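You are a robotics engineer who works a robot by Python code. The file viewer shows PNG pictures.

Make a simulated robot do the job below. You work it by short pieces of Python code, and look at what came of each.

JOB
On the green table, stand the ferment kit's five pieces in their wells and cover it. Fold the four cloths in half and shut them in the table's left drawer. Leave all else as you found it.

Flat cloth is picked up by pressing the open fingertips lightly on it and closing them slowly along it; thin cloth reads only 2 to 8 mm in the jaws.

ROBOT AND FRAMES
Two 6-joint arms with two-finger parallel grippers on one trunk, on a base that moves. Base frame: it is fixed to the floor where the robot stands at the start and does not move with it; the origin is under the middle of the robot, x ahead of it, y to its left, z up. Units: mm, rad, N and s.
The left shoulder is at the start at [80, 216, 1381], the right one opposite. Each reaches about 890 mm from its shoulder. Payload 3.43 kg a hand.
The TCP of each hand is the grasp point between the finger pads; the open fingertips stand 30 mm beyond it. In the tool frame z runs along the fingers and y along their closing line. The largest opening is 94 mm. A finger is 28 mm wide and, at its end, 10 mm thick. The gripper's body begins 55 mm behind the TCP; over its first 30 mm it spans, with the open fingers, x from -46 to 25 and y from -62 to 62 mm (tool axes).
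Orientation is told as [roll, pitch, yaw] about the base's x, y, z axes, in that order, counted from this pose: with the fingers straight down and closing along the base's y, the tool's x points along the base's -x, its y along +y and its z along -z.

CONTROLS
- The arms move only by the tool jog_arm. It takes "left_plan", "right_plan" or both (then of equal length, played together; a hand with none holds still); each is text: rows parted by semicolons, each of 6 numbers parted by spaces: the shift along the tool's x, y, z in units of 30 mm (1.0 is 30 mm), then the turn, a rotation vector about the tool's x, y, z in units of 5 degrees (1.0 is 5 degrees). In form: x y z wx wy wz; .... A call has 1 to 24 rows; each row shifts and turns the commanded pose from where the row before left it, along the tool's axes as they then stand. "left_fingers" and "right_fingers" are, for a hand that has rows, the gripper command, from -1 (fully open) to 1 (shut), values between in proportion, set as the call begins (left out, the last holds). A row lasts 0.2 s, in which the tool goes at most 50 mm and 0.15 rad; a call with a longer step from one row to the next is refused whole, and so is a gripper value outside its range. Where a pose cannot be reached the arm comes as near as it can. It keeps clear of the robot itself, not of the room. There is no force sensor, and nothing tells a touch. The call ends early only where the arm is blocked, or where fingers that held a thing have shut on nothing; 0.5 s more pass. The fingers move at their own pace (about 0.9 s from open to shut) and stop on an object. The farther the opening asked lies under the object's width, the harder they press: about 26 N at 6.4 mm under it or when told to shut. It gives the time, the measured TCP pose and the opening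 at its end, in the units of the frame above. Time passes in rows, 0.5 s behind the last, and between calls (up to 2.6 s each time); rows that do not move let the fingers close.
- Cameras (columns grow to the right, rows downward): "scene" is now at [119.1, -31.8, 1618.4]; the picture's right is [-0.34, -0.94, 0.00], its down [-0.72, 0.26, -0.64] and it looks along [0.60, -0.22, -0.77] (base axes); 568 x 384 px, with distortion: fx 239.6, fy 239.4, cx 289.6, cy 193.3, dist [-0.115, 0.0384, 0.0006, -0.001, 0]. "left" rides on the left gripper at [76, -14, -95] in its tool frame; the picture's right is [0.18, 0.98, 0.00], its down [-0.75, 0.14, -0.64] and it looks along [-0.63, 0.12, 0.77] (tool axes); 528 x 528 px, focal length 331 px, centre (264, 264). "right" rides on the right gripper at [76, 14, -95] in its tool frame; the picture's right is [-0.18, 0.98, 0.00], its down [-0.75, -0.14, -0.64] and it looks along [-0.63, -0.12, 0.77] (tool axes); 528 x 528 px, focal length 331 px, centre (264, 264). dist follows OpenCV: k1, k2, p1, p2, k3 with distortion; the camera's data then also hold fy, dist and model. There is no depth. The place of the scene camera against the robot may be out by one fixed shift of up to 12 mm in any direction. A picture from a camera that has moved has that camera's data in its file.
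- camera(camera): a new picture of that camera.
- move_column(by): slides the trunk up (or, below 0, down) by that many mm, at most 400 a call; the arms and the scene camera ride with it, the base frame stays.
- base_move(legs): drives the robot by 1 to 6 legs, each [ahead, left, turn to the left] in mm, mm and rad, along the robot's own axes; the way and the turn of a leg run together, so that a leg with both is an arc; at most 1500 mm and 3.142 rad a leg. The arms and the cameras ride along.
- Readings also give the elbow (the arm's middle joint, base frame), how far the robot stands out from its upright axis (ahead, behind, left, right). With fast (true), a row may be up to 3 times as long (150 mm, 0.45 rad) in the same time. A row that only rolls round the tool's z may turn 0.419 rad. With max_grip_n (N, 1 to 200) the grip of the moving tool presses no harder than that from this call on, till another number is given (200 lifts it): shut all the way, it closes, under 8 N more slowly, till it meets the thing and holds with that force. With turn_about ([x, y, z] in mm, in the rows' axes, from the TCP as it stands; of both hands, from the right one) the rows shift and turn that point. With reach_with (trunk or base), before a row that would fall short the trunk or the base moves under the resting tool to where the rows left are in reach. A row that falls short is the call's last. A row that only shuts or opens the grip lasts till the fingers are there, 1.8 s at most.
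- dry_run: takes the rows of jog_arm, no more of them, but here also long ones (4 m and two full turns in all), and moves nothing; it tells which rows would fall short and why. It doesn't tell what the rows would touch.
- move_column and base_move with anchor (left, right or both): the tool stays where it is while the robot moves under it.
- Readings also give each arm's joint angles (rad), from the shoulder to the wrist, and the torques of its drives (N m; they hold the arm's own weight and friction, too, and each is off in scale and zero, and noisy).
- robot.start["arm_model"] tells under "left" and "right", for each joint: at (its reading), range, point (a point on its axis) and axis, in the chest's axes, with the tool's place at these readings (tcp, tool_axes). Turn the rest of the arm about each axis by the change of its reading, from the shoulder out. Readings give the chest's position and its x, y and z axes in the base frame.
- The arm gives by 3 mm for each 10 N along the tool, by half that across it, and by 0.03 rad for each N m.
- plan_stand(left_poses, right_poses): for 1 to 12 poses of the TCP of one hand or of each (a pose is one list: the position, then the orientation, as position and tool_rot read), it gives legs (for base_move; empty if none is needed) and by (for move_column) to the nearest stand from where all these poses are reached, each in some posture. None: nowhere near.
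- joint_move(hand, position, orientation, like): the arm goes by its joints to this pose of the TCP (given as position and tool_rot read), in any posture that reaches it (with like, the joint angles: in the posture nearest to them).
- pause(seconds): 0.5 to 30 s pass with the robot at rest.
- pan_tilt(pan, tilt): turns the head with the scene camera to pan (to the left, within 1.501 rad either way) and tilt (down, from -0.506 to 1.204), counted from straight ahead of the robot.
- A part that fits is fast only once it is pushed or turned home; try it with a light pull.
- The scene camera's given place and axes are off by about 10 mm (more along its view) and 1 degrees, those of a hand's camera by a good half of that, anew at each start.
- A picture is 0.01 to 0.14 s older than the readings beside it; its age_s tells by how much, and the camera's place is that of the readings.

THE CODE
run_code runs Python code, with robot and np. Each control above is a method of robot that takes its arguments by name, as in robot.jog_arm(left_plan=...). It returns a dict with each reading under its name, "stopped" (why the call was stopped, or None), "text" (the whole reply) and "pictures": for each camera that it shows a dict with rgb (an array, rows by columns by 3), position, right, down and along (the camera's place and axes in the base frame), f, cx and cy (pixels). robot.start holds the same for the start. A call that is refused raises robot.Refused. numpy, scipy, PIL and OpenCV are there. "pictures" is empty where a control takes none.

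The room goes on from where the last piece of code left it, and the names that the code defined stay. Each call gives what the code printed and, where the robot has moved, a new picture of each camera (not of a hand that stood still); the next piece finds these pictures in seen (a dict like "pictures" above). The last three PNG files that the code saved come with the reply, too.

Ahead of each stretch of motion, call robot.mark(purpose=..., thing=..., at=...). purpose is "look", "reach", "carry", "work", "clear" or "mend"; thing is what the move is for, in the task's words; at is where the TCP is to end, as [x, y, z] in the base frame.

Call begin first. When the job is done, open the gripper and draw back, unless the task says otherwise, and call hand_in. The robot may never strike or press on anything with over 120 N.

Request:
begin()

```text
The code runs in /workdir/runs/start0.
t: 0.0
left_position: [458.7, 44.4, 931.1]
left_tool_rot: [0.0, 0.0, -0.002]
left_finger_gap: 93.9
left_joint angles: [-0.424, 0.211, 0.0, 1.799, 0.0, -2.011, 0.424]
left_joint torques: [0.29, 12.46, -0.6, 7.54, -0.11, -0.06, -0.05]
left_elbow: [182.0, 169.0, 1035.0]
right_position: [455.0, -353.2, 926.2]
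right_tool_rot: [0.0, 0.0, 0.0]
right_finger_gap: 93.9
right_joint angles: [0.351, 0.166, 0.0, 1.845, 0.0, -2.011, -0.351]
right_joint torques: [0.14, 12.07, -0.04, 6.23, -0.02, 0.06, 0.1]
right_elbow: [170.0, -249.0, 1030.0]
trunk travel left (down, up): [-713.0, 127.0]
robot x, y, heading: [-0.8, 0.5, -0.0]
stands out: [510.0, 330.0, 310.0, 420.0]
chest position: [0.3, -0.1, 1381.1]
chest axes: [[1.0, 0.0, -0.0002], [0.0, 1.0, 0.0001], [0.0002, -0.0001, 1.0]]
head pan, tilt: [-0.344, 0.874]
at 0 s; pictures: scene, right, left
```

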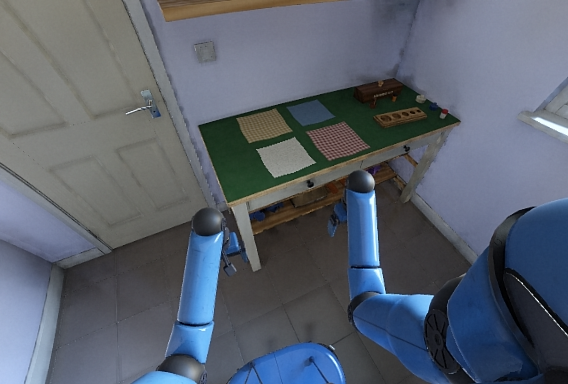

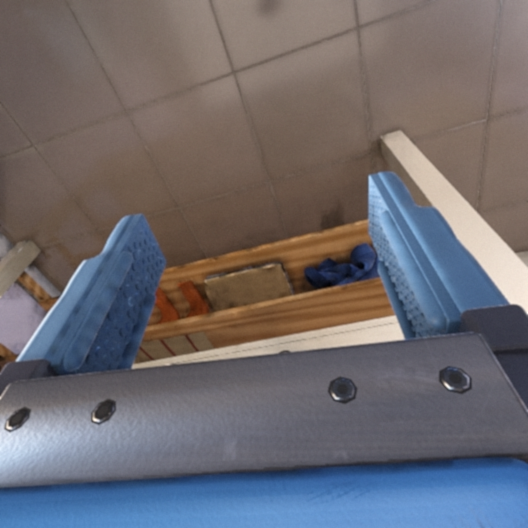

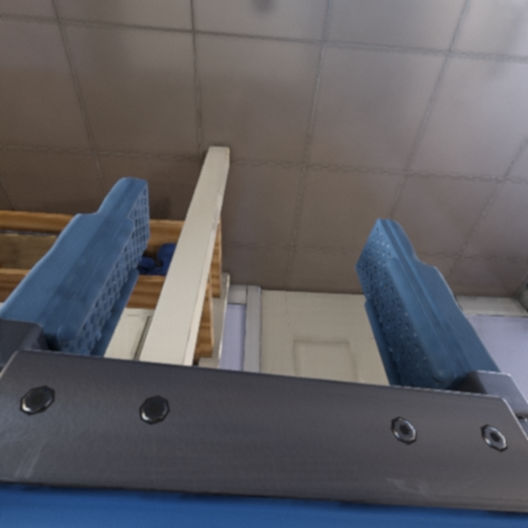

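```python
import json, cv2, time
from PIL import Image
print(robot.start.keys())
for k,v in robot.start.items():
    if k not in('pictures','text'): print(k, v)
for n,p in robot.start['pictures'].items():
    print(n,{k:v for k,v in p.items() if k!='rgb'})
im=robot.start['pictures']['scene']['rgb']
Image.fromarray(im[60:290,180:480]).resize((1500,1150),Image.LANCZOS).save('a.png')
print([m for m in dir(robot) if not m.startswith('_')])
```

```text
dict_keys(['stopped', 'text', 't', 'left_position', 'left_tool_rot', 'left_finger_gap', 'left_joint angles', 'left_joint torques', 'left_elbow', 'right_position', 'right_tool_rot', 'right_finger_gap', 'right_joint angles', 'right_joint torques', 'right_elbow', 'trunk travel left (down, up)', 'robot x, y, heading', 'stands out', 'chest position', 'chest axes', 'head pan, tilt', 'pictures', 'arm_model'])
stopped None
t 0.0
left_position [458.7, 44.4, 931.1]
left_tool_rot [0.0, 0.0, -0.002]
left_finger_gap 93.9
left_joint angles [-0.424, 0.211, 0.0, 1.799, 0.0, -2.011, 0.424]
left_joint torques [0.29, 12.46, -0.6, 7.54, -0.11, -0.06, -0.05]
left_elbow [182.0, 169.0, 1035.0]
right_position [455.0, -353.2, 926.2]
right_tool_rot [0.0, 0.0, 0.0]
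right_finger_gap 93.9
right_joint angles [0.351, 0.166, 0.0, 1.845, 0.0, -2.011, -0.351]
right_joint torques [0.14, 12.07, -0.04, 6.23, -0.02, 0.06, 0.1]
right_elbow [170.0, -249.0, 1030.0]
trunk travel left (down, up) [-713.0, 127.0]
robot x, y, heading [-0.8, 0.5, -0.0]
stands out [510.0, 330.0, 310.0, 420.0]
chest position [0.3, -0.1, 1381.1]
chest axes [[1.0, 0.0, -0.0002], [0.0, 1.0, 0.0001], [0.0002, -0.0001, 1.0]]
head pan, tilt [-0.344, 0.874]
arm_model {'left': {'at': [-0.42446, 0.21118, 0.0, 1.79943, 0.00017, -2.00992, 0.42359], 'range': [[-1.8675, 1.8675], [-1.15192, 2.16421], [0.0, 0.0], [0.03491, 2.56563], [-2.86234, 2.86234], [-2.00713, 2.00713], [-3.00197, 3.00197]], 'point': [[79.7, 215.7, 102.1], [79.7, 215.7, 0.2], [100.5, 206.3, -106.1], [182.0, 169.5, -346.4], [280.2, 125.1, -336.6], [458.2, 44.7, -244.6], [458.2, 44.6, -314.6]], 'axis': [[-0.0002, 0.0001, 1.0], [-0.4119, -0.9112, 0.0], [0.0, 0.0, 0.0], [-0.4119, -0.9112, 0.0], [-0.8244, 0.3726, -0.4261], [-0.412, -0.9112, 0.0001], [-0.0008, 0.0005, 1.0]], 'slides': [False, False, False, False, False, False, False], 'tcp': [458.3, 44.6, -449.6], 'tool_axes': [[-1.0, 0.0009, -0.0008], [0.0009, 1.0, -0.0005], [0.0008, -0.0005, -1.0]]}, 'right': {'at': [0.35151, 0.16511, 0.0, 1.84534, -0.00017, -2.0101, -0.35151], 'range': [[-1.8675, 1.8675], [-1.15192, 2.16421], [0.0, 0.0], [0.03491, 2.56563], [-2.86234, 2.86234], [-2.00713, 2.00713], [-3.00197, 3.00197]], 'point': [[79.7, -215.5, 102.1], [79.7, -215.5, 0.2], [96.5, -221.7, -107.0], [170.0, -248.6, -351.2], [271.1, -285.7, -341.4], [454.6, -353.0, -249.5], [454.6, -353.0, -319.5]], 'axis': [[0.0002, -0.0001, -1.0], [-0.3443, -0.9389, 0.0], [0.0, 0.0, 0.0], [-0.3443, -0.9389, 0.0], [0.8495, -0.3115, 0.4258], [-0.3443, -0.9388, 0.0001], [0.0004, -0.0003,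 -1.0]], 'slides': [False, False, False, False, False, False, False], 'tcp': [454.6, -353.1, -454.5], 'tool_axes': [[-1.0, 0.0001, -0.0004], [0.0001, 1.0, -0.0003], [0.0004, -0.0003, -1.0]]}}
scene {'position': array([ 119.1,  -31.8, 1618.4]), 'right': array([-0.3367, -0.9416,  0.    ]), 'down': array([-0.7227,  0.2584, -0.641 ]), 'along': array([ 0.6036, -0.2158, -0.7675]), 'f': 239.6, 'cx': 289.6, 'cy': 193.3, 'fy': 239.4, 'dist': array([-0.115 ,  0.0384,  0.0006, -0.001 ,  0.    ]), 'model': 'radial', 'age_s': 0.087}
right {'position': array([ 378.8, -339.3, 1020.8]), 'right': array([1.844e-01, 9.829e-01, 1.000e-04]), 'down': array([ 0.7539, -0.1415,  0.6416]), 'along': array([ 0.6306, -0.1182, -0.7671]), 'f': 330.8, 'cx': 264.0, 'cy': 264.0, 'age_s': 0.085}
left {'position': array([ 382.5,   30.4, 1025.3]), 'right': array([-1.829e-01,  9.832e-01,  1.000e-04]), 'down': array([0.7539, 0.1402, 0.6419]), 'along': array([ 0.6311,  0.1174, -0.7668]), 'f': 330.8, 'cx': 264.0, 'cy': 264.0, 'age_s': 0.101}
['Refused', 'start']
at 0 s; pictures: a.png
```

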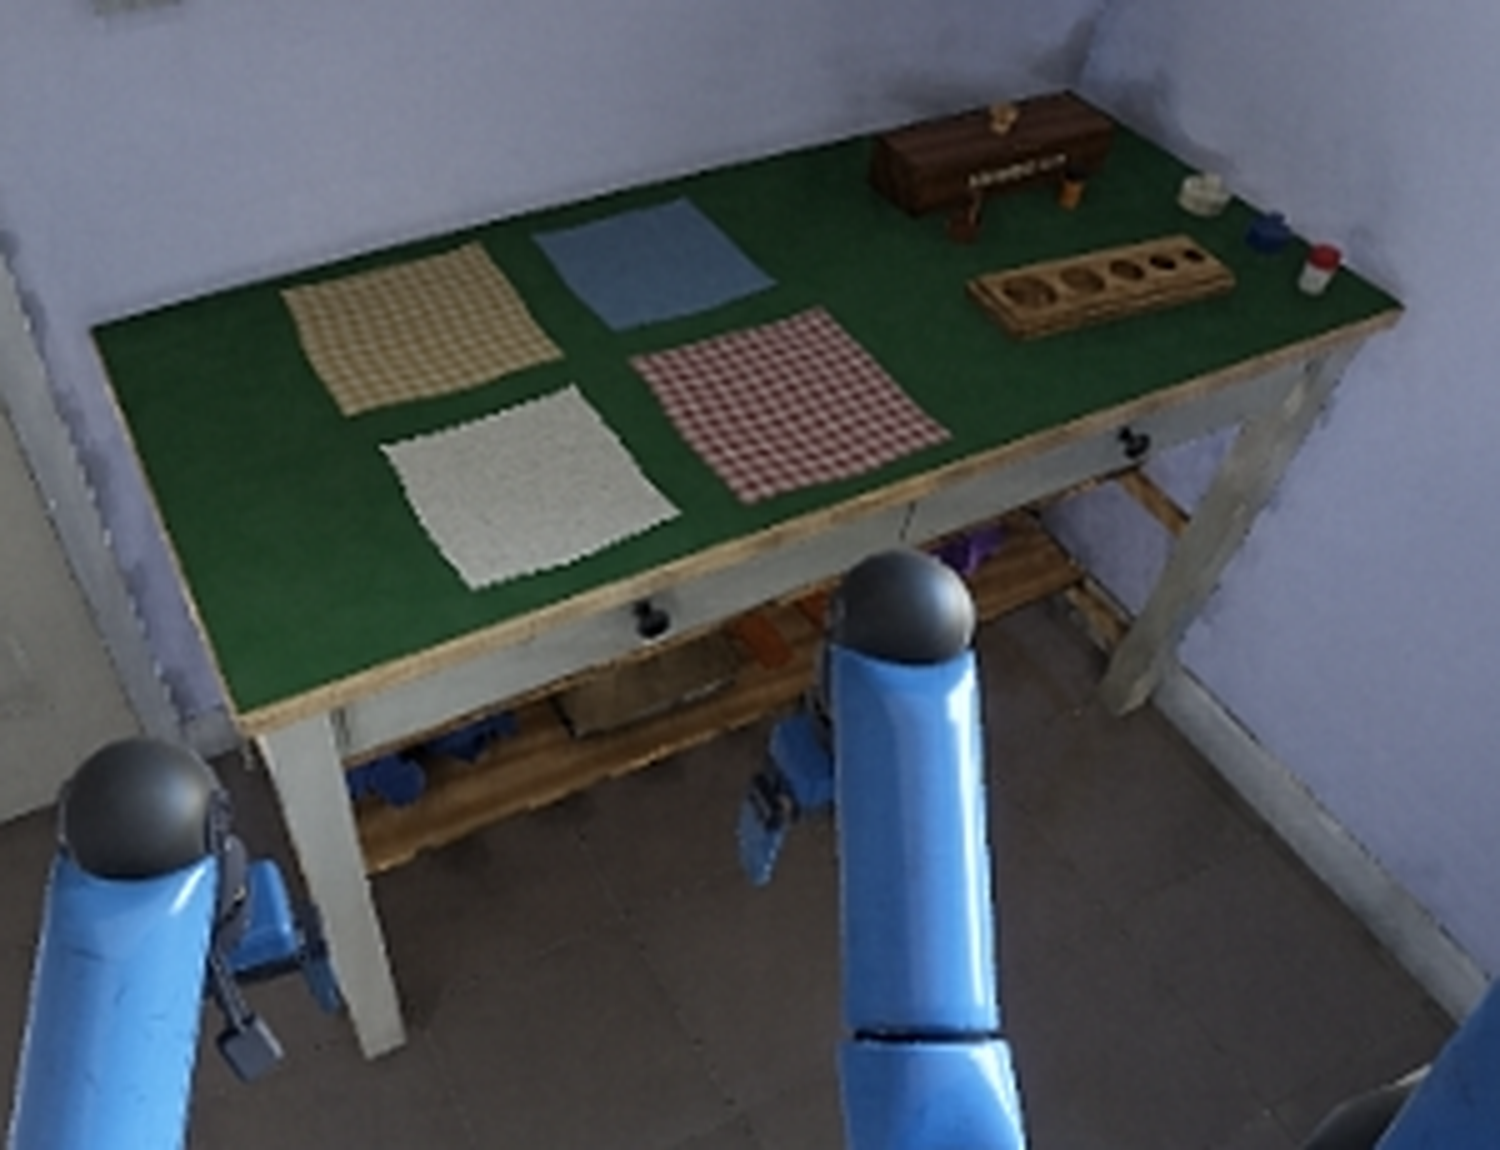

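```python
from scipy.spatial.transform import Rotation as Rot
def ray(p,u,v):
    if 'dist' in p:
        K=np.array([[p['f'],0,p['cx']],[0,p['fy'],p['cy']],[0,0,1]])
        x,y=cv2.undistortPointsIter(np.array([[[u,v]]],float),K,np.array(p['dist']),None,None,(3,100,1e-9))[0,0]
    else:
        x,y=(u-p['cx'])/p['f'],(v-p['cy'])/p['f']
    d=x*np.array(p['right'])+y*np.array(p['down'])+np.array(p['along'])
    return np.array(p['position'],float),d/np.linalg.norm(d)
def hit(p,u,v,z,ax=2):
    o,d=ray(p,u,v); return o+d*(z-o[ax])/d[ax]
def proj(p,X):
    X=np.atleast_2d(np.array(X,float))-np.array(p['position'])
    c=np.stack([X@p['right'],X@p['down'],X@p['along']],1)
    x,y=c[:,0]/c[:,2],c[:,1]/c[:,2]
    if 'dist' in p:
        k1,k2,p1,p2,k3=p['dist']; r2=x*x+y*y; s=1+k1*r2+k2*r2*r2+k3*r2**3
        x,y=x*s+2*p1*x*y+p2*(r2+2*x*x), y*s+p1*(r2+2*y*y)+2*p2*x*y
    return np.stack([x*p['f']+p['cx'],y*p.get('fy',p['f'])+p['cy']],1)
def tri(obs):
    A=np.zeros((3,3));b=np.zeros(3);rs=[]
    for p,u,v in obs:
        o,d=ray(p,u,v);M=np.eye(3)-np.outer(d,d);A+=M;b+=M@o;rs.append((o,M))
    X=np.linalg.solve(A,b)
    return X,[round(float(np.linalg.norm(M@(X-o))),1) for o,M in rs]
np.set_printoptions(precision=1,suppress=True,linewidth=160)
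P0=robot.start['pictures'];S0=P0['scene']
def z5(u,v): return 180+(u+.5)/5-.5,60+(v+.5)/5-.5
print('leg foot',hit(S0,*z5(365,1060),0),hit(S0,*z5(405,1045),0),hit(S0,*z5(1120,715),0))
print('hand cams foot',hit(P0['left'],209,146,0),hit(P0['left'],230,148,0),hit(P0['right'],380,136,0),hit(P0['right'],401,129,0))
for z in (700,750,800,850,900):
    print(z,[hit(S0,*z5(*q),z) for q in [(243,715),(1403,308),(1070,90),(90,328)]])
```

```text
leg foot [807.   -3.3   0. ] [810.  -62.2   0. ] [  956.4 -1390.9     0. ]
hand cams foot [786.7 -68.5   0. ] [781.   -3.5   0. ] [784.5 -56.6   0. ] [775.    4.6   0. ]
700 [array([886.5,  11.4, 700. ]), array([ 1068.3, -1692. ,   700. ]), array([ 1814.8, -1643.1,   700. ]), array([1617.7,   93.8,  700. ])]
750 [array([844.7,   9. , 750. ]), array([ 1016.6, -1601.6,   750. ]), array([ 1722.5, -1555.3,   750. ]), array([1536.1,   86.9,  750. ])]
800 [array([802.9,   6.7, 800. ]), array([  964.9, -1511.2,   800. ]), array([ 1630.1, -1467.6,   800. ]), array([1454.5,   80.1,  800. ])]
850 [array([761.1,   4.3, 850. ]), array([  913.2, -1420.8,   850. ]), array([ 1537.8, -1379.9,   850. ]), array([1372.9,   73.3,  850. ])]
900 [array([719.4,   2. , 900. ]), array([  861.6, -1330.4,   900. ]), array([ 1445.5, -1292.2,   900. ]), array([1291.3,   66.4,  900. ])]
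at 0 s; pictures: none, as the robot has not moved
```

```python
H=850
A=hit(S0,*z5(243,715),H);B=hit(S0,*z5(1403,308),H)
ey=(A-B)/np.linalg.norm(A-B);ex=np.cross(ey,[0,0,1]);print(np.arctan2(ex[1],ex[0]))
def T(X): return np.array([(X-A)@ex,(X-A)@ey,X[2]])
pts=dict(trayFL=(1020,338),trayFR=(1235,285),trayBL=(968,295),coverFL=(915,215),coverFR=(1108,165),coverBL=(872,188),brown=(963,235),orange=(1068,205),white=(1203,205),blue=(1268,242),red=(1313,287),
 w1=(470,588),w2=(682,513),w3=(575,384),w4=(380,446),r1=(747,505),r2=(952,435),r3=(820,307),r4=(630,358),y1=(345,416),y2=(565,355),y3=(480,241),y4=(281,292),b1=(615,332),b2=(777,284),b3=(685,198),b4=(532,237),BL=(90,328),BR=(1070,90),FR=(1403,308))
for k,q in pts.items():
    X=hit(S0,*z5(*q),H);print(k,X,T(X))
for k,q in dict(knobL=(652,622),knobR=(1135,443)).items():
    for z in (740,760,780,800): print(k,T(hit(S0,*z5(*q),z)))
r=robot.camera(camera='scene');print(r['text'])
Image.fromarray(r['pictures']['scene']['rgb']).resize((1704,1152),Image.LANCZOS).save('a.png')
```

```text
0.10631638788341195
trayFL [1002.2 -909.7  850. ] [ 142.7 -934.5  850. ]
trayFR [ 1016.9 -1241.5   850. ] [  122.1 -1265.9   850. ]
trayBL [1095.8 -901.1  850. ] [ 236.6 -935.9  850. ]
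coverFL [1276.4 -939.8  850. ] [ 412.1 -993.4  850. ]
coverFR [ 1318.6 -1280.7   850. ] [  418.  -1336.9   850. ]
coverBL [1354.8 -922.3  850. ] [ 492.  -984.4  850. ]
brown [1215.2 -972.5  850. ] [  347.8 -1019.5   850. ]
orange [ 1240.5 -1153.7   850. ] [  353.7 -1202.3   850. ]
white [ 1189.1 -1339.2   850. ] [  282.9 -1381.4   850. ]
blue [ 1086.6 -1360.    850. ] [  178.8 -1391.1   850. ]
red [  984.2 -1339.6   850. ] [   79.1 -1360.    850. ]
w1 [ 834.9 -212.4  850. ] [  50.3 -223.3  850. ]
w2 [ 861.3 -429.2  850. ] [  53.6 -441.7  850. ]
w3 [1082. -404.  850.] [ 275.7 -440.1  850. ]
w4 [1052.7 -185.7  850. ] [ 269.8 -219.9  850. ]
r1 [ 851.1 -492.2  850. ] [  36.7 -503.2  850. ]
r2 [ 877.9 -738.9  850. ] [  37.2 -751.4  850. ]
r3 [1127.1 -720.3  850. ] [ 287.  -759.4  850. ]
r4 [1105.7 -476.3  850. ] [ 291.6 -514.4  850. ]
y1 [1111.9 -163.7  850. ] [ 330.9 -204.3  850. ]
y2 [1134.1 -412.   850. ] [ 326.7 -453.6  850. ]
y3 [1391.2 -396.3  850. ] [ 583.9 -465.2  850. ]
y4 [1364.8 -146.   850. ] [ 584.3 -213.5  850. ]
b1 [1156.3 -479.1  850. ] [ 341.7 -522.7  850. ]
b2 [1185.9 -695.1  850. ] [ 348.1 -740.6  850. ]
b3 [1405.7 -675.8  850. ] [ 568.7 -744.7  850. ]
b4 [1378.5 -458.9  850. ] [ 564.7 -526.1  850. ]
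BL [1372.9   73.3  850. ] [615.6   3.6 850. ]
BR [ 1537.8 -1379.9   850. ] [  625.4 -1458.8   850. ]
FR [  913.2 -1420.8   850. ] [   -0.  -1433.2   850. ]
knobL [  28.6 -403.6  740. ]
knobL [  13.3 -393.6  760. ]
knobL [  -1.9 -383.7  780. ]
knobL [ -17.2 -373.8  800. ]
knobR [   30.9 -1058.4   740. ]
knobR [   15.6 -1033.6   760. ]
knobR [    0.3 -1008.7   780. ]
knobR [ -15.1 -983.9  800. ]
taken
at 0 s; pictures: a.png
```

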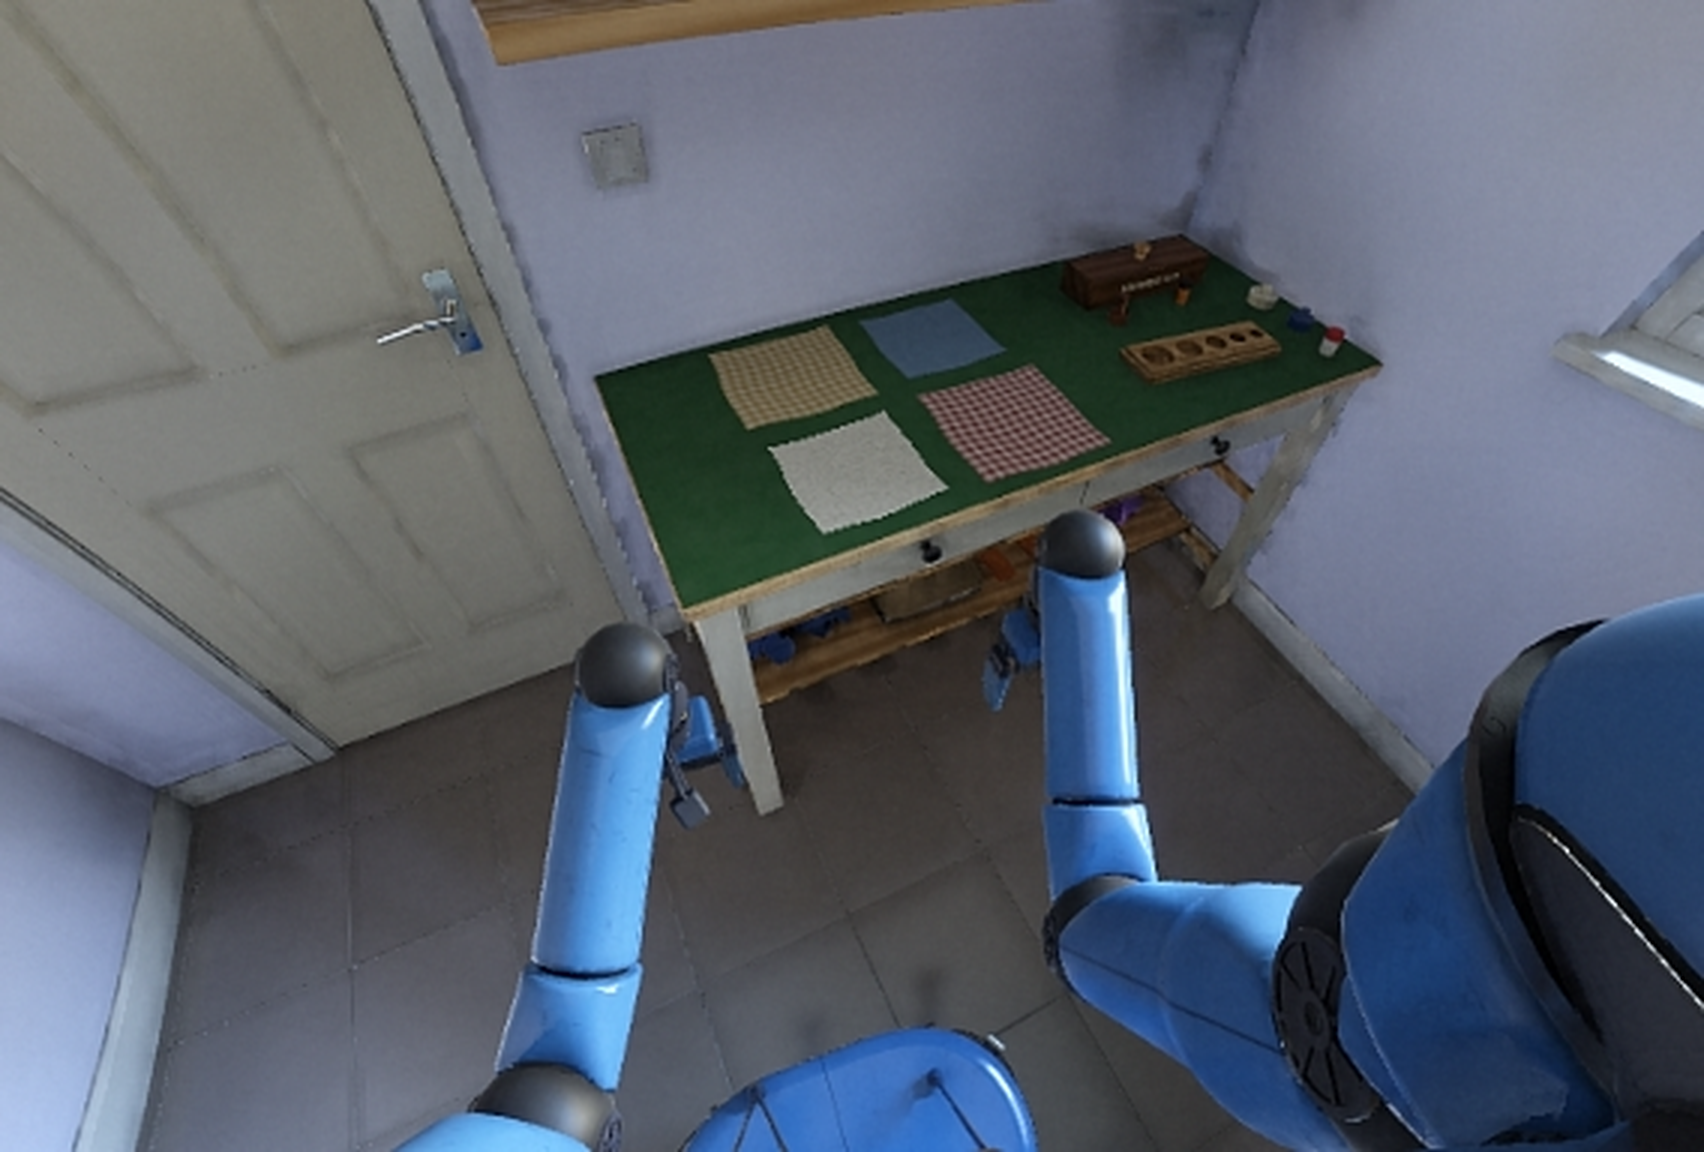

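```python
def z3(u,v): return (u+.5)/3-.5,(v+.5)/3-.5
for q in [(1232,603),(1330,705),(1415,795)]: print('skirt',T(hit(S0,*z3(*q),0)))
for z in (900,950,1000,1050,1100): print('sill',z,T(hit(S0,*z3(1557,345),z)),T(hit(S0,*z3(1575,333),z)),T(hit(S0,*z3(1700,410),z)))
for z in (200,300,400): print('base',hit(S0,*z3(800,1065),z),hit(S0,*z3(950,1028),z),hit(S0,*z3(1035,1120),z))
for z in (1300,1400,1500):print('shelf',T(hit(S0,*z3(497,62),z)),T(hit(S0,*z3(1040,2),z)))
AM=robot.start['arm_model']
def FK(h,q):
    m=AM[h];R=np.eye(3);t=np.zeros(3);pts=[]
    for i in range(7):
        a=np.array(m['axis'][i],float);p=np.array(m['point'][i],float)
        pts.append(R@p+t)
        if np.linalg.norm(a)<.5: continue
        Ri=Rot.from_rotvec(a/np.linalg.norm(a)*(q[i]-m['at'][i])).as_matrix()
        t=R@(p-Ri@p)+t;R=R@Ri
    return R@np.array(m['tcp'])+t,R@np.array(m['tool_axes']).T,pts
from scipy.optimize import least_squares
IDX=[0,1,3,4,5,6]
def IK(h,p,R,q0=None):
    m=AM[h];q0=np.array(m['at'] if q0 is None else q0,float);rg=np.array(m['range'])[IDX]
    def f(x):
        q=np.zeros(7);q[IDX]=x;pp,RR,_=FK(h,q)
        return np.r_[pp-p,200*Rot.from_matrix(RR@R.T).as_rotvec()]
    s=least_squares(f,np.clip(q0[IDX],rg[:,0]+1e-3,rg[:,1]-1e-3),bounds=(rg[:,0],rg[:,1]))
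    q=np.zeros(7);q[IDX]=s.x
    return q,np.linalg.norm(s.fun)
R0=np.diag([-1.,1,-1])
def RPY(r,p,y): return Rot.from_euler('xyz',[r,p,y]).as_matrix()@R0
def toRPY(R): return Rot.from_matrix(R@R0.T).as_euler('xyz')
np.set_printoptions(precision=2)
for cz in (1200,1280,1380):
  for z in (880,960,1050):
    s=''
    for x in range(350,900,50):
        q,e=IK('right',np.array([x,-216,z-cz]),RPY(0,0,0)); s+=' %d:%s'%(x,'ok' if e<1 else '--')
    print(cz,z,s)
```

```text
skirt [   35.1 -1479.6     0. ]
skirt [ -350.1 -1477.4     0. ]
skirt [ -636.9 -1474.4     0. ]
sill 900 [ -145.6 -1763.8   900. ] [ -133.6 -1850.    900. ] [ -394.  -1774.4   900. ]
sill 950 [ -180.2 -1638.8   950. ] [ -169. -1719.   950.] [ -411.3 -1648.6   950. ]
sill 1000 [ -214.8 -1513.8  1000. ] [ -204.4 -1588.   1000. ] [ -428.6 -1522.9  1000. ]
sill 1050 [ -249.3 -1388.8  1050. ] [ -239.8 -1457.   1050. ] [ -445.9 -1397.1  1050. ]
sill 1100 [ -283.9 -1263.8  1100. ] [ -275.2 -1326.   1100. ] [ -463.1 -1271.4  1100. ]
base [266.   40.8 200. ] [ 232.5 -221.1  200. ] [  56.4 -298.4  200. ]
base [255.7  35.7 300. ] [ 224.5 -207.8  300. ] [  60.8 -279.6  300. ]
base [245.3  30.6 400. ] [ 216.5 -194.4  400. ] [  65.3 -260.8  400. ]
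shelf [ 976.   -10.5 1300. ] [  960.7 -1168.1  1300. ]
shelf [ 467.8    2.9 1400. ] [ 457.2 -791.1 1400. ]
shelf [ -40.5   16.3 1500. ] [ -46.2 -414.1 1500. ]
1200 880  350:-- 400:-- 450:-- 500:-- 550:-- 600:-- 650:-- 700:ok 750:ok 800:-- 850:--
1200 960  350:-- 400:-- 450:-- 500:-- 550:-- 600:-- 650:-- 700:-- 750:ok 800:-- 850:--
1200 1050  350:-- 400:-- 450:-- 500:-- 550:-- 600:-- 650:-- 700:-- 750:ok 800:-- 850:--
1280 880  350:-- 400:-- 450:-- 500:-- 550:-- 600:ok 650:ok 700:ok 750:-- 800:-- 850:--
1280 960  350:-- 400:-- 450:-- 500:-- 550:-- 600:-- 650:-- 700:ok 750:ok 800:-- 850:--
1280 1050  350:-- 400:-- 450:-- 500:-- 550:-- 600:-- 650:-- 700:-- 750:ok 800:-- 850:--
1380 880  350:ok 400:ok 450:ok 500:ok 550:ok 600:ok 650:ok 700:-- 750:-- 800:-- 850:--
1380 960  350:-- 400:-- 450:-- 500:-- 550:-- 600:ok 650:ok 700:ok 750:-- 800:-- 850:--
1380 1050  350:-- 400:-- 450:-- 500:-- 550:-- 600:-- 650:-- 700:ok 750:ok 800:-- 850:--
at 0 s; pictures: none, as the robot has not moved
```

```python
from scipy.spatial.transform import Slerp
TH=0.106; TO=np.array([761.,4.,0.])
def RZ(a): return Rot.from_euler('z',a).as_matrix()
def W(t): return RZ(TH)@np.array(t,float)+TO
def T(X): return (np.array(X,float)-TO)@RZ(TH)
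def ORI(yaw=0,tilt=0,roll=0):
    "degrees, in the table frame: yaw to the left, tilt = fingers lean ahead (hand's own ahead), roll about the hand's ahead axis"
    return RZ(TH+np.radians(yaw))@Rot.from_euler('y',-np.radians(tilt)).as_matrix()@Rot.from_euler('x',np.radians(roll)).as_matrix()@R0
ST={'last':robot.start}; LOG=[]; PICS=[]
def keep(r):
    if 'left_position' in r: ST['last']=r
    LOG.append(r); return r
def pose(h,r=None):
    r=r or ST['last']; return np.array(r[h+'_position'],float),RPY(*r[h+'_tool_rot'])
def show(r=None):
    r=r or ST['last']
    print('t',r['t'],'stopped',r['stopped'],'base',r['robot x, y, heading'],'chest z',r['chest position'][2])
    for h in('left','right'):
        p,R=pose(h,r);e=np.degrees(Rot.from_matrix(RZ(-TH)@R@R0.T).as_euler('xyz'))
        print(' ',h,'T',T(p),'yaw,tilt,roll',np.array([e[2],-e[1],e[0]]),'gap',r[h+'_finger_gap'],'q',r[h+'_joint angles'],'tq',r[h+'_joint torques'])
def dense(p0,R_0,wps,blend=30):
    P=[p0]+[np.array(w[0],float) for w in wps];Rs=[R_0]
    for w in wps: Rs.append(Rs[-1] if w[1] is None else w[1])
    L=[max(np.linalg.norm(P[i+1]-P[i]),333*np.linalg.norm(Rot.from_matrix(Rs[i].T@Rs[i+1]).as_rotvec()),1e-3) for i in range(len(wps))]
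    S=np.r_[0,np.cumsum(L)];n=max(int(S[-1]),20);s=np.linspace(0,S[-1],n+1)
    PP=np.stack([np.interp(s,S,np.array(P)[:,k]) for k in range(3)],1)
    Q=Slerp(S,Rot.from_matrix(np.array(Rs)))(np.clip(s,0,S[-1])).as_quat()
    for i in range(1,len(Q)):
        if Q[i]@Q[i-1]<0:Q[i]*=-1
    X=np.c_[PP,Q];k=min(int(blend*n/S[-1]),n//2)
    if k>0 and len(wps)>1:
        Xp=np.r_[2*X[0]-X[k:0:-1],X,2*X[-1]-X[-2:-k-2:-1]]
        X=np.stack([np.convolve(Xp[:,j],np.ones(2*k+1)/(2*k+1),'valid') for j in range(7)],1)
    return X,S[-1]
def prof(n,ramp=2):
    v=np.array([min(1,(i+.7)/(ramp+.7),(n-i-.4)/(ramp+.6)) for i in range(n)]);return np.cumsum(v)/v.sum()
def nrows(L,v):
    n=1
    while L*np.diff(np.r_[0,prof(n)]).max()>v:n+=1
    return n
def sample(X,n):
    u=prof(n)*(len(X)-1);Y=np.stack([np.interp(u,np.arange(len(X)),X[:,j]) for j in range(7)],1)
    return [(y[:3],Rot.from_quat(y[3:]).as_matrix()) for y in Y]
def rows(p,R,seq):
    out=[]
    for p1,R1 in seq:
        out.append(' '.join('%.4f'%x for x in np.r_[R.T@(p1-p)/30,np.degrees(Rot.from_matrix(R.T@R1).as_rotvec())/5]));p,R=p1,R1
    return '; '.join(out)
def fg(gap): return float(np.clip(1-2*gap/94,-1,1))
def chest(r=None):
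    r=r or ST['last'];return np.array(r['chest position']),np.array(r['chest axes']).T
def check(h,seq,dz=0,verbose=True):
    c,C=chest();q=np.array(ST['last'][h+'_joint angles']);worst=0;mg=9;qs=[]
    for i,(p,R) in enumerate(seq):
        q,e=IK(h,C.T@(p-c-[0,0,dz]),C.T@R,q);qs.append(q);worst=max(worst,e)
        if e>1 and verbose: print('  ',h,'row',i,'short by %.0f'%e,T(p),q)
    return worst,qs
CMD={}
def start_pose(h):
    return pose(h)
def go(left=None,right=None,lg=None,rg=None,v=42,blend=30,dry=False,pad=0,n=None,**kw):
    "waypoints: (table-frame position, orientation matrix or None)"
    D={}
    for h,w in(('left',left),('right',right)):
        if w is not None:
            p,R=start_pose(h);D[h]=(p,R)+dense(p,R,[(W(a),b) for a,b in w],blend)
    n=n or max(nrows(d[3],v) for d in D.values());args={};seqs={}
    for h,d in D.items():
        seqs[h]=sample(d[2],n);seqs[h]+=[seqs[h][-1]]*pad
    if dry:
        print('rows',n+pad)
        for h in D:
            e,qs=check(h,seqs[h]);print(h,'worst',round(e,1),'q end',qs[-1],'max dq',np.abs(np.diff(np.array(qs),axis=0)).max() if len(qs)>1 else 0)
        if n+pad<=24: print(robot.dry_run(**{h+'_plan':rows(D[h][0],D[h][1],seqs[h]) for h in D})['text'])
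        return seqs
    assert n+pad<=24,n
    for h in D: args[h+'_plan']=rows(D[h][0],D[h][1],seqs[h])
    if lg is not None: args['left_fingers']=fg(lg)
    if rg is not None: args['right_fingers']=fg(rg)
    r=keep(robot.jog_arm(**args,**kw))
    for h in D: CMD[h]=seqs[h][-1]
    if r['stopped']: print('STOPPED',r['stopped'])
    return r
def mark(purpose,thing,t): robot.mark(purpose=purpose,thing=thing,at=[float(x) for x in W(t)])
def snap(*names):
    out=[]
    for n in names:
        p=robot.camera(camera=n)['pictures'][n];p=dict(p);p['name']=n
        if n!='scene': p['tool']=pose(n)
        p['t']=ST['last']['t'];p['state']=ST['last'];p['id']=len(PICS);PICS.append(p);out.append(p)
    return out if len(out)>1 else out[0]
def crop(p,x0,y0,x1,y1,s,fn='a.png',pts=None,gamma=1):
    im=p['rgb'] if isinstance(p,dict) else p
    im=np.ascontiguousarray(cv2.resize(im[y0:y1,x0:x1],None,fx=s,fy=s,interpolation=cv2.INTER_CUBIC))
    if gamma!=1: im=(255*(im/255.)**gamma).astype(np.uint8)
    if pts is not None:
        for u,v in pts: cv2.circle(im,(int(round((u-x0+.5)*s-.5)),int(round((v-y0+.5)*s-.5))),1,(255,0,255),-1)
    Image.fromarray(im).save(fn)
for tilt in (0,10,15,20,30):
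    print('tilt',tilt)
    for dz in (-600,-550,-500,-450,-400,-350,-300):
        ok=[x-80 for x in range(250,960,20) if IK('right',np.array([x,-216,dz]),RPY(0,-np.radians(tilt),0))[1]<1]
        print('   ',dz,(ok[0],ok[-1]) if ok else None,end='')
    print()
```

```text
tilt 0
    -600 (170, 550)    -550 (170, 590)    -500 (170, 610)    -450 (170, 630)    -400 (530, 650)    -350 (590, 650)    -300 (610, 670)
tilt 10
    -600 (170, 590)    -550 (170, 610)    -500 (170, 650)    -450 (170, 670)    -400 (430, 690)    -350 (530, 690)    -300 (590, 710)
tilt 15
    -600 (170, 590)    -550 (170, 630)    -500 (170, 650)    -450 (170, 670)    -400 (230, 690)    -350 (490, 710)    -300 (570, 730)
tilt 20
    -600 (170, 610)    -550 (170, 650)    -500 (170, 670)    -450 (170, 690)    -400 (250, 710)    -350 (390, 730)    -300 (530, 730)
tilt 30
    -600 (170, 630)    -550 (170, 670)    -500 (170, 690)    -450 (170, 730)    -400 (250, 750)    -350 (310, 750)    -300 (350, 770)
at 0 s; pictures: none, as the robot has not moved
```

```python
d6=np.degrees(TH)
L=[(T([440,250,975]),ORI(-55-d6,10))];Rr=[(T([420,-200,975]),ORI(-d6,15))]
go(left=L,right=Rr,dry=True);
```

```text
rows 10
   left row 1 short by 2 [-295.97   95.88  936.14] [-0.37  0.17  0.    1.86  0.   -2.01  0.26]
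   left row 2 short by 3 [-295.56  122.57  941.82] [-0.31  0.13  0.    1.93  0.01 -2.01  0.08]
   left row 3 short by 5 [-295.15  149.25  947.5 ] [-0.23  0.1   0.    1.99  0.03 -2.01 -0.11]
   left row 4 short by 6 [-294.74  175.94  953.17] [-0.16  0.07  0.    2.04  0.05 -2.01 -0.3 ]
   left row 5 short by 8 [-294.33  202.63  958.85] [-0.07  0.05  0.    2.07  0.08 -2.01 -0.49]
   left row 6 short by 10 [-293.92  229.31  964.52] [ 0.02  0.04  0.    2.1   0.12 -2.01 -0.69]
   left row 7 short by 14 [-293.52  256.    970.2 ] [ 0.11  0.03  0.    2.12  0.15 -2.01 -0.88]
   left row 8 short by 16 [-293.27  272.42  973.69] [ 0.16  0.03  0.    2.13  0.18 -2.01 -1.  ]
   left row 9 short by 17 [-293.17  278.58  975.  ] [ 0.19  0.03  0.    2.13  0.18 -2.01 -1.05]
left worst 17.4 q end [ 0.19  0.03  0.    2.13  0.18 -2.01 -1.05] max dq 0.19526890017800969
right worst 0.5 q end [-0.05 -0.08  0.    2.28 -0.02 -1.94  0.05] max dq 0.06677578457415967
left hand would fall short: row 3, 5, 7, 9 (row 3: joint 5 at its end (1 is at the shoulder); short by 10.0 mm and 0.035 rad; the last pose is in reach with the trunk moved by 50.0 mm; with reach_with the robot looks for a place from which the rows are in reach)
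at 0 s; pictures: scene
```

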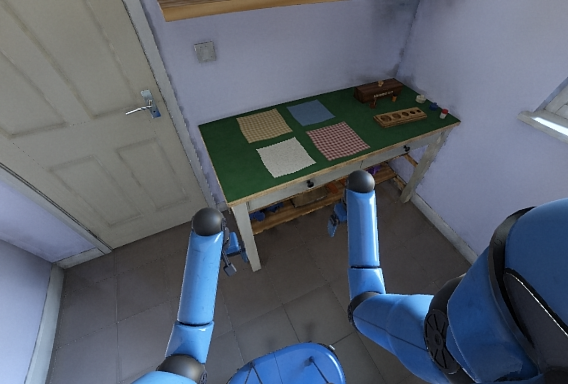

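```python
L=[(T([450,250,960]),ORI(-45-d6,18))];Rr=[(T([420,-200,965]),ORI(-d6,15))]
sq=go(left=L,right=Rr,dry=True)
def drive(tx,ty,dth=0,**kw):
    x,y,h=ST['last']['robot x, y, heading'];g=W([tx,ty,0]);a=TH+dth-h
    if abs(a)<.006:a=0
    d=RZ(-h-a/2)@(g-[x,y,0])/np.sinc(a/2/np.pi)
    r=keep(robot.base_move(legs=[[float(d[0]),float(d[1]),float(a)]],**kw));return r
if all(check(h,sq[h],verbose=False)[0]<2 for h in sq):
    mark('reach','ferment kit',[90,-1250,1035])
    go(left=L,right=Rr);show();print({h:(pose(h)[0]-CMD[h][0]) for h in CMD})
    keep(robot.move_column(by=70));show()
    sA=snap('scene')
    drive(-340,-1040);show()
```

```text
rows 9
left worst 0.0 q end [ 0.24  0.02  0.    2.1   0.29 -1.94 -0.9 ] max dq 0.2033652867627076
right worst 0.3 q end [-0.05 -0.09  0.    2.25 -0.01 -1.9   0.05] max dq 0.07304617220990961
every row is in reach
t 2.3 stopped None base [-0.8, 0.5, -0.0] chest z 1381.1
  left T [-283.28  277.93  960.2 ] yaw,tilt,roll [-51.28  18.22   0.17] gap 93.9 q [0.241, 0.019, 0.0, 2.105, 0.288, -1.939, -0.901] tq [-0.44, 8.58, -0.28, 7.37, 0.06, 0.25, 0.01]
  right T [-360.58 -166.89  965.3 ] yaw,tilt,roll [-6.19 14.9  -0.11] gap 93.9 q [-0.056, -0.091, 0.0, 2.255, -0.016, -1.904, 0.049] tq [0.4, 7.85, 0.11, 6.0, 0.05, 0.3, 0.03]
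{'left': array([-0.1,  0.4,  0.2]), 'right': array([ 0.1, -0.1,  0.3])}
t 3.7 stopped None base [-0.8, 0.5, -0.0] chest z 1451.1
  left T [-283.8   277.79 1029.2 ] yaw,tilt,roll [-51.17  18.11   0.  ] gap 93.9 q [0.241, 0.019, 0.0, 2.101, 0.29, -1.939, -0.899] tq [-0.16, 9.56, -0.47, 7.77, 0.2, 0.08, 0.01]
  right T [-360.8  -167.06 1034.4 ] yaw,tilt,roll [-6.19 14.9  -0.  ] gap 93.9 q [-0.054, -0.093, 0.0, 2.253, -0.016, -1.901, 0.049] tq [-0.02, 7.71, -0.11, 6.32, 0.0, 0.3, 0.08]
t 9.9 stopped None base [525.0, -1059.5, 0.104] chest z 1451.0
  left T [ 102.33 -781.11 1029.7 ] yaw,tilt,roll [-45.09  18.22   0.  ] gap 93.9 q [0.241, 0.021, 0.0, 2.103, 0.29, -1.941, -0.897] tq [0.59, 9.06, -0.59, 7.53, 0.22, 0.29, -0.04]
  right T [   73.   -1231.64  1035.1 ] yaw,tilt,roll [-0.06 14.9  -0.11] gap 93.9 q [-0.054, -0.093, 0.0, 2.253, -0.016, -1.902, 0.049] tq [-0.06, 6.93, 0.12, 6.04, -0.11, 0.42, 0.09]
at 10 s; pictures: scene, right, left
```

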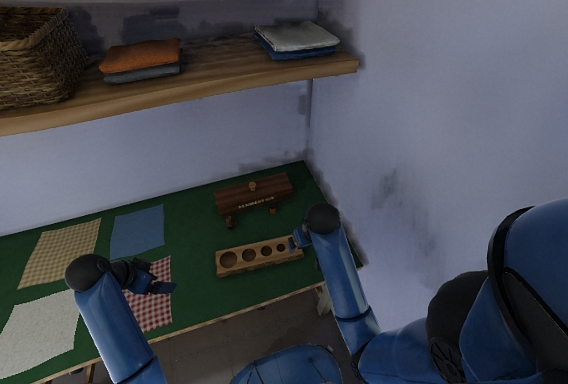

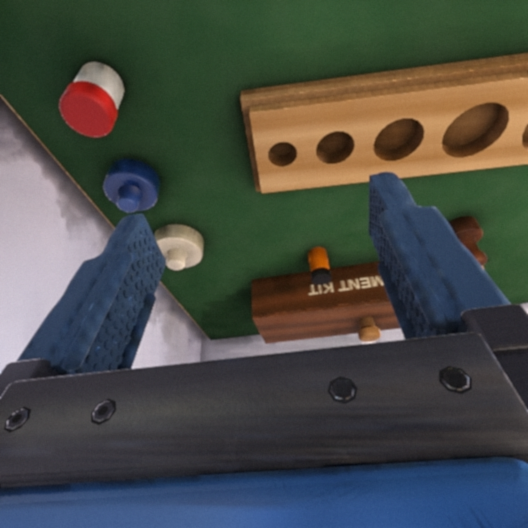

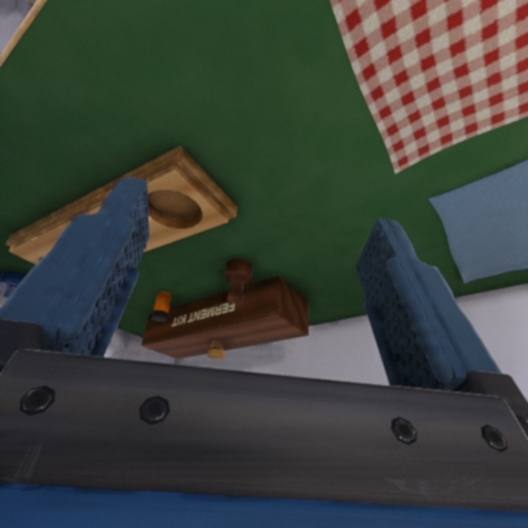

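```python
def snapn(name,k=4):
    p=snap(name);acc=p['rgb'].astype(float)
    for i in range(k-1): acc+=robot.camera(camera=name)['pictures'][name]['rgb']
    p['rgb']=(acc/k+.5).astype(np.uint8);return p
s1=snapn('scene');r1=snapn('right');l1=snapn('left')
crop(r1,0,30,528,370,3,'a.png',gamma=.75);crop(l1,0,120,340,380,4,'b.png',gamma=.7);crop(s1,190,150,380,310,7,'c.png',gamma=.6)
```

```text
at 10 s; pictures: a.png, b.png, c.png
```

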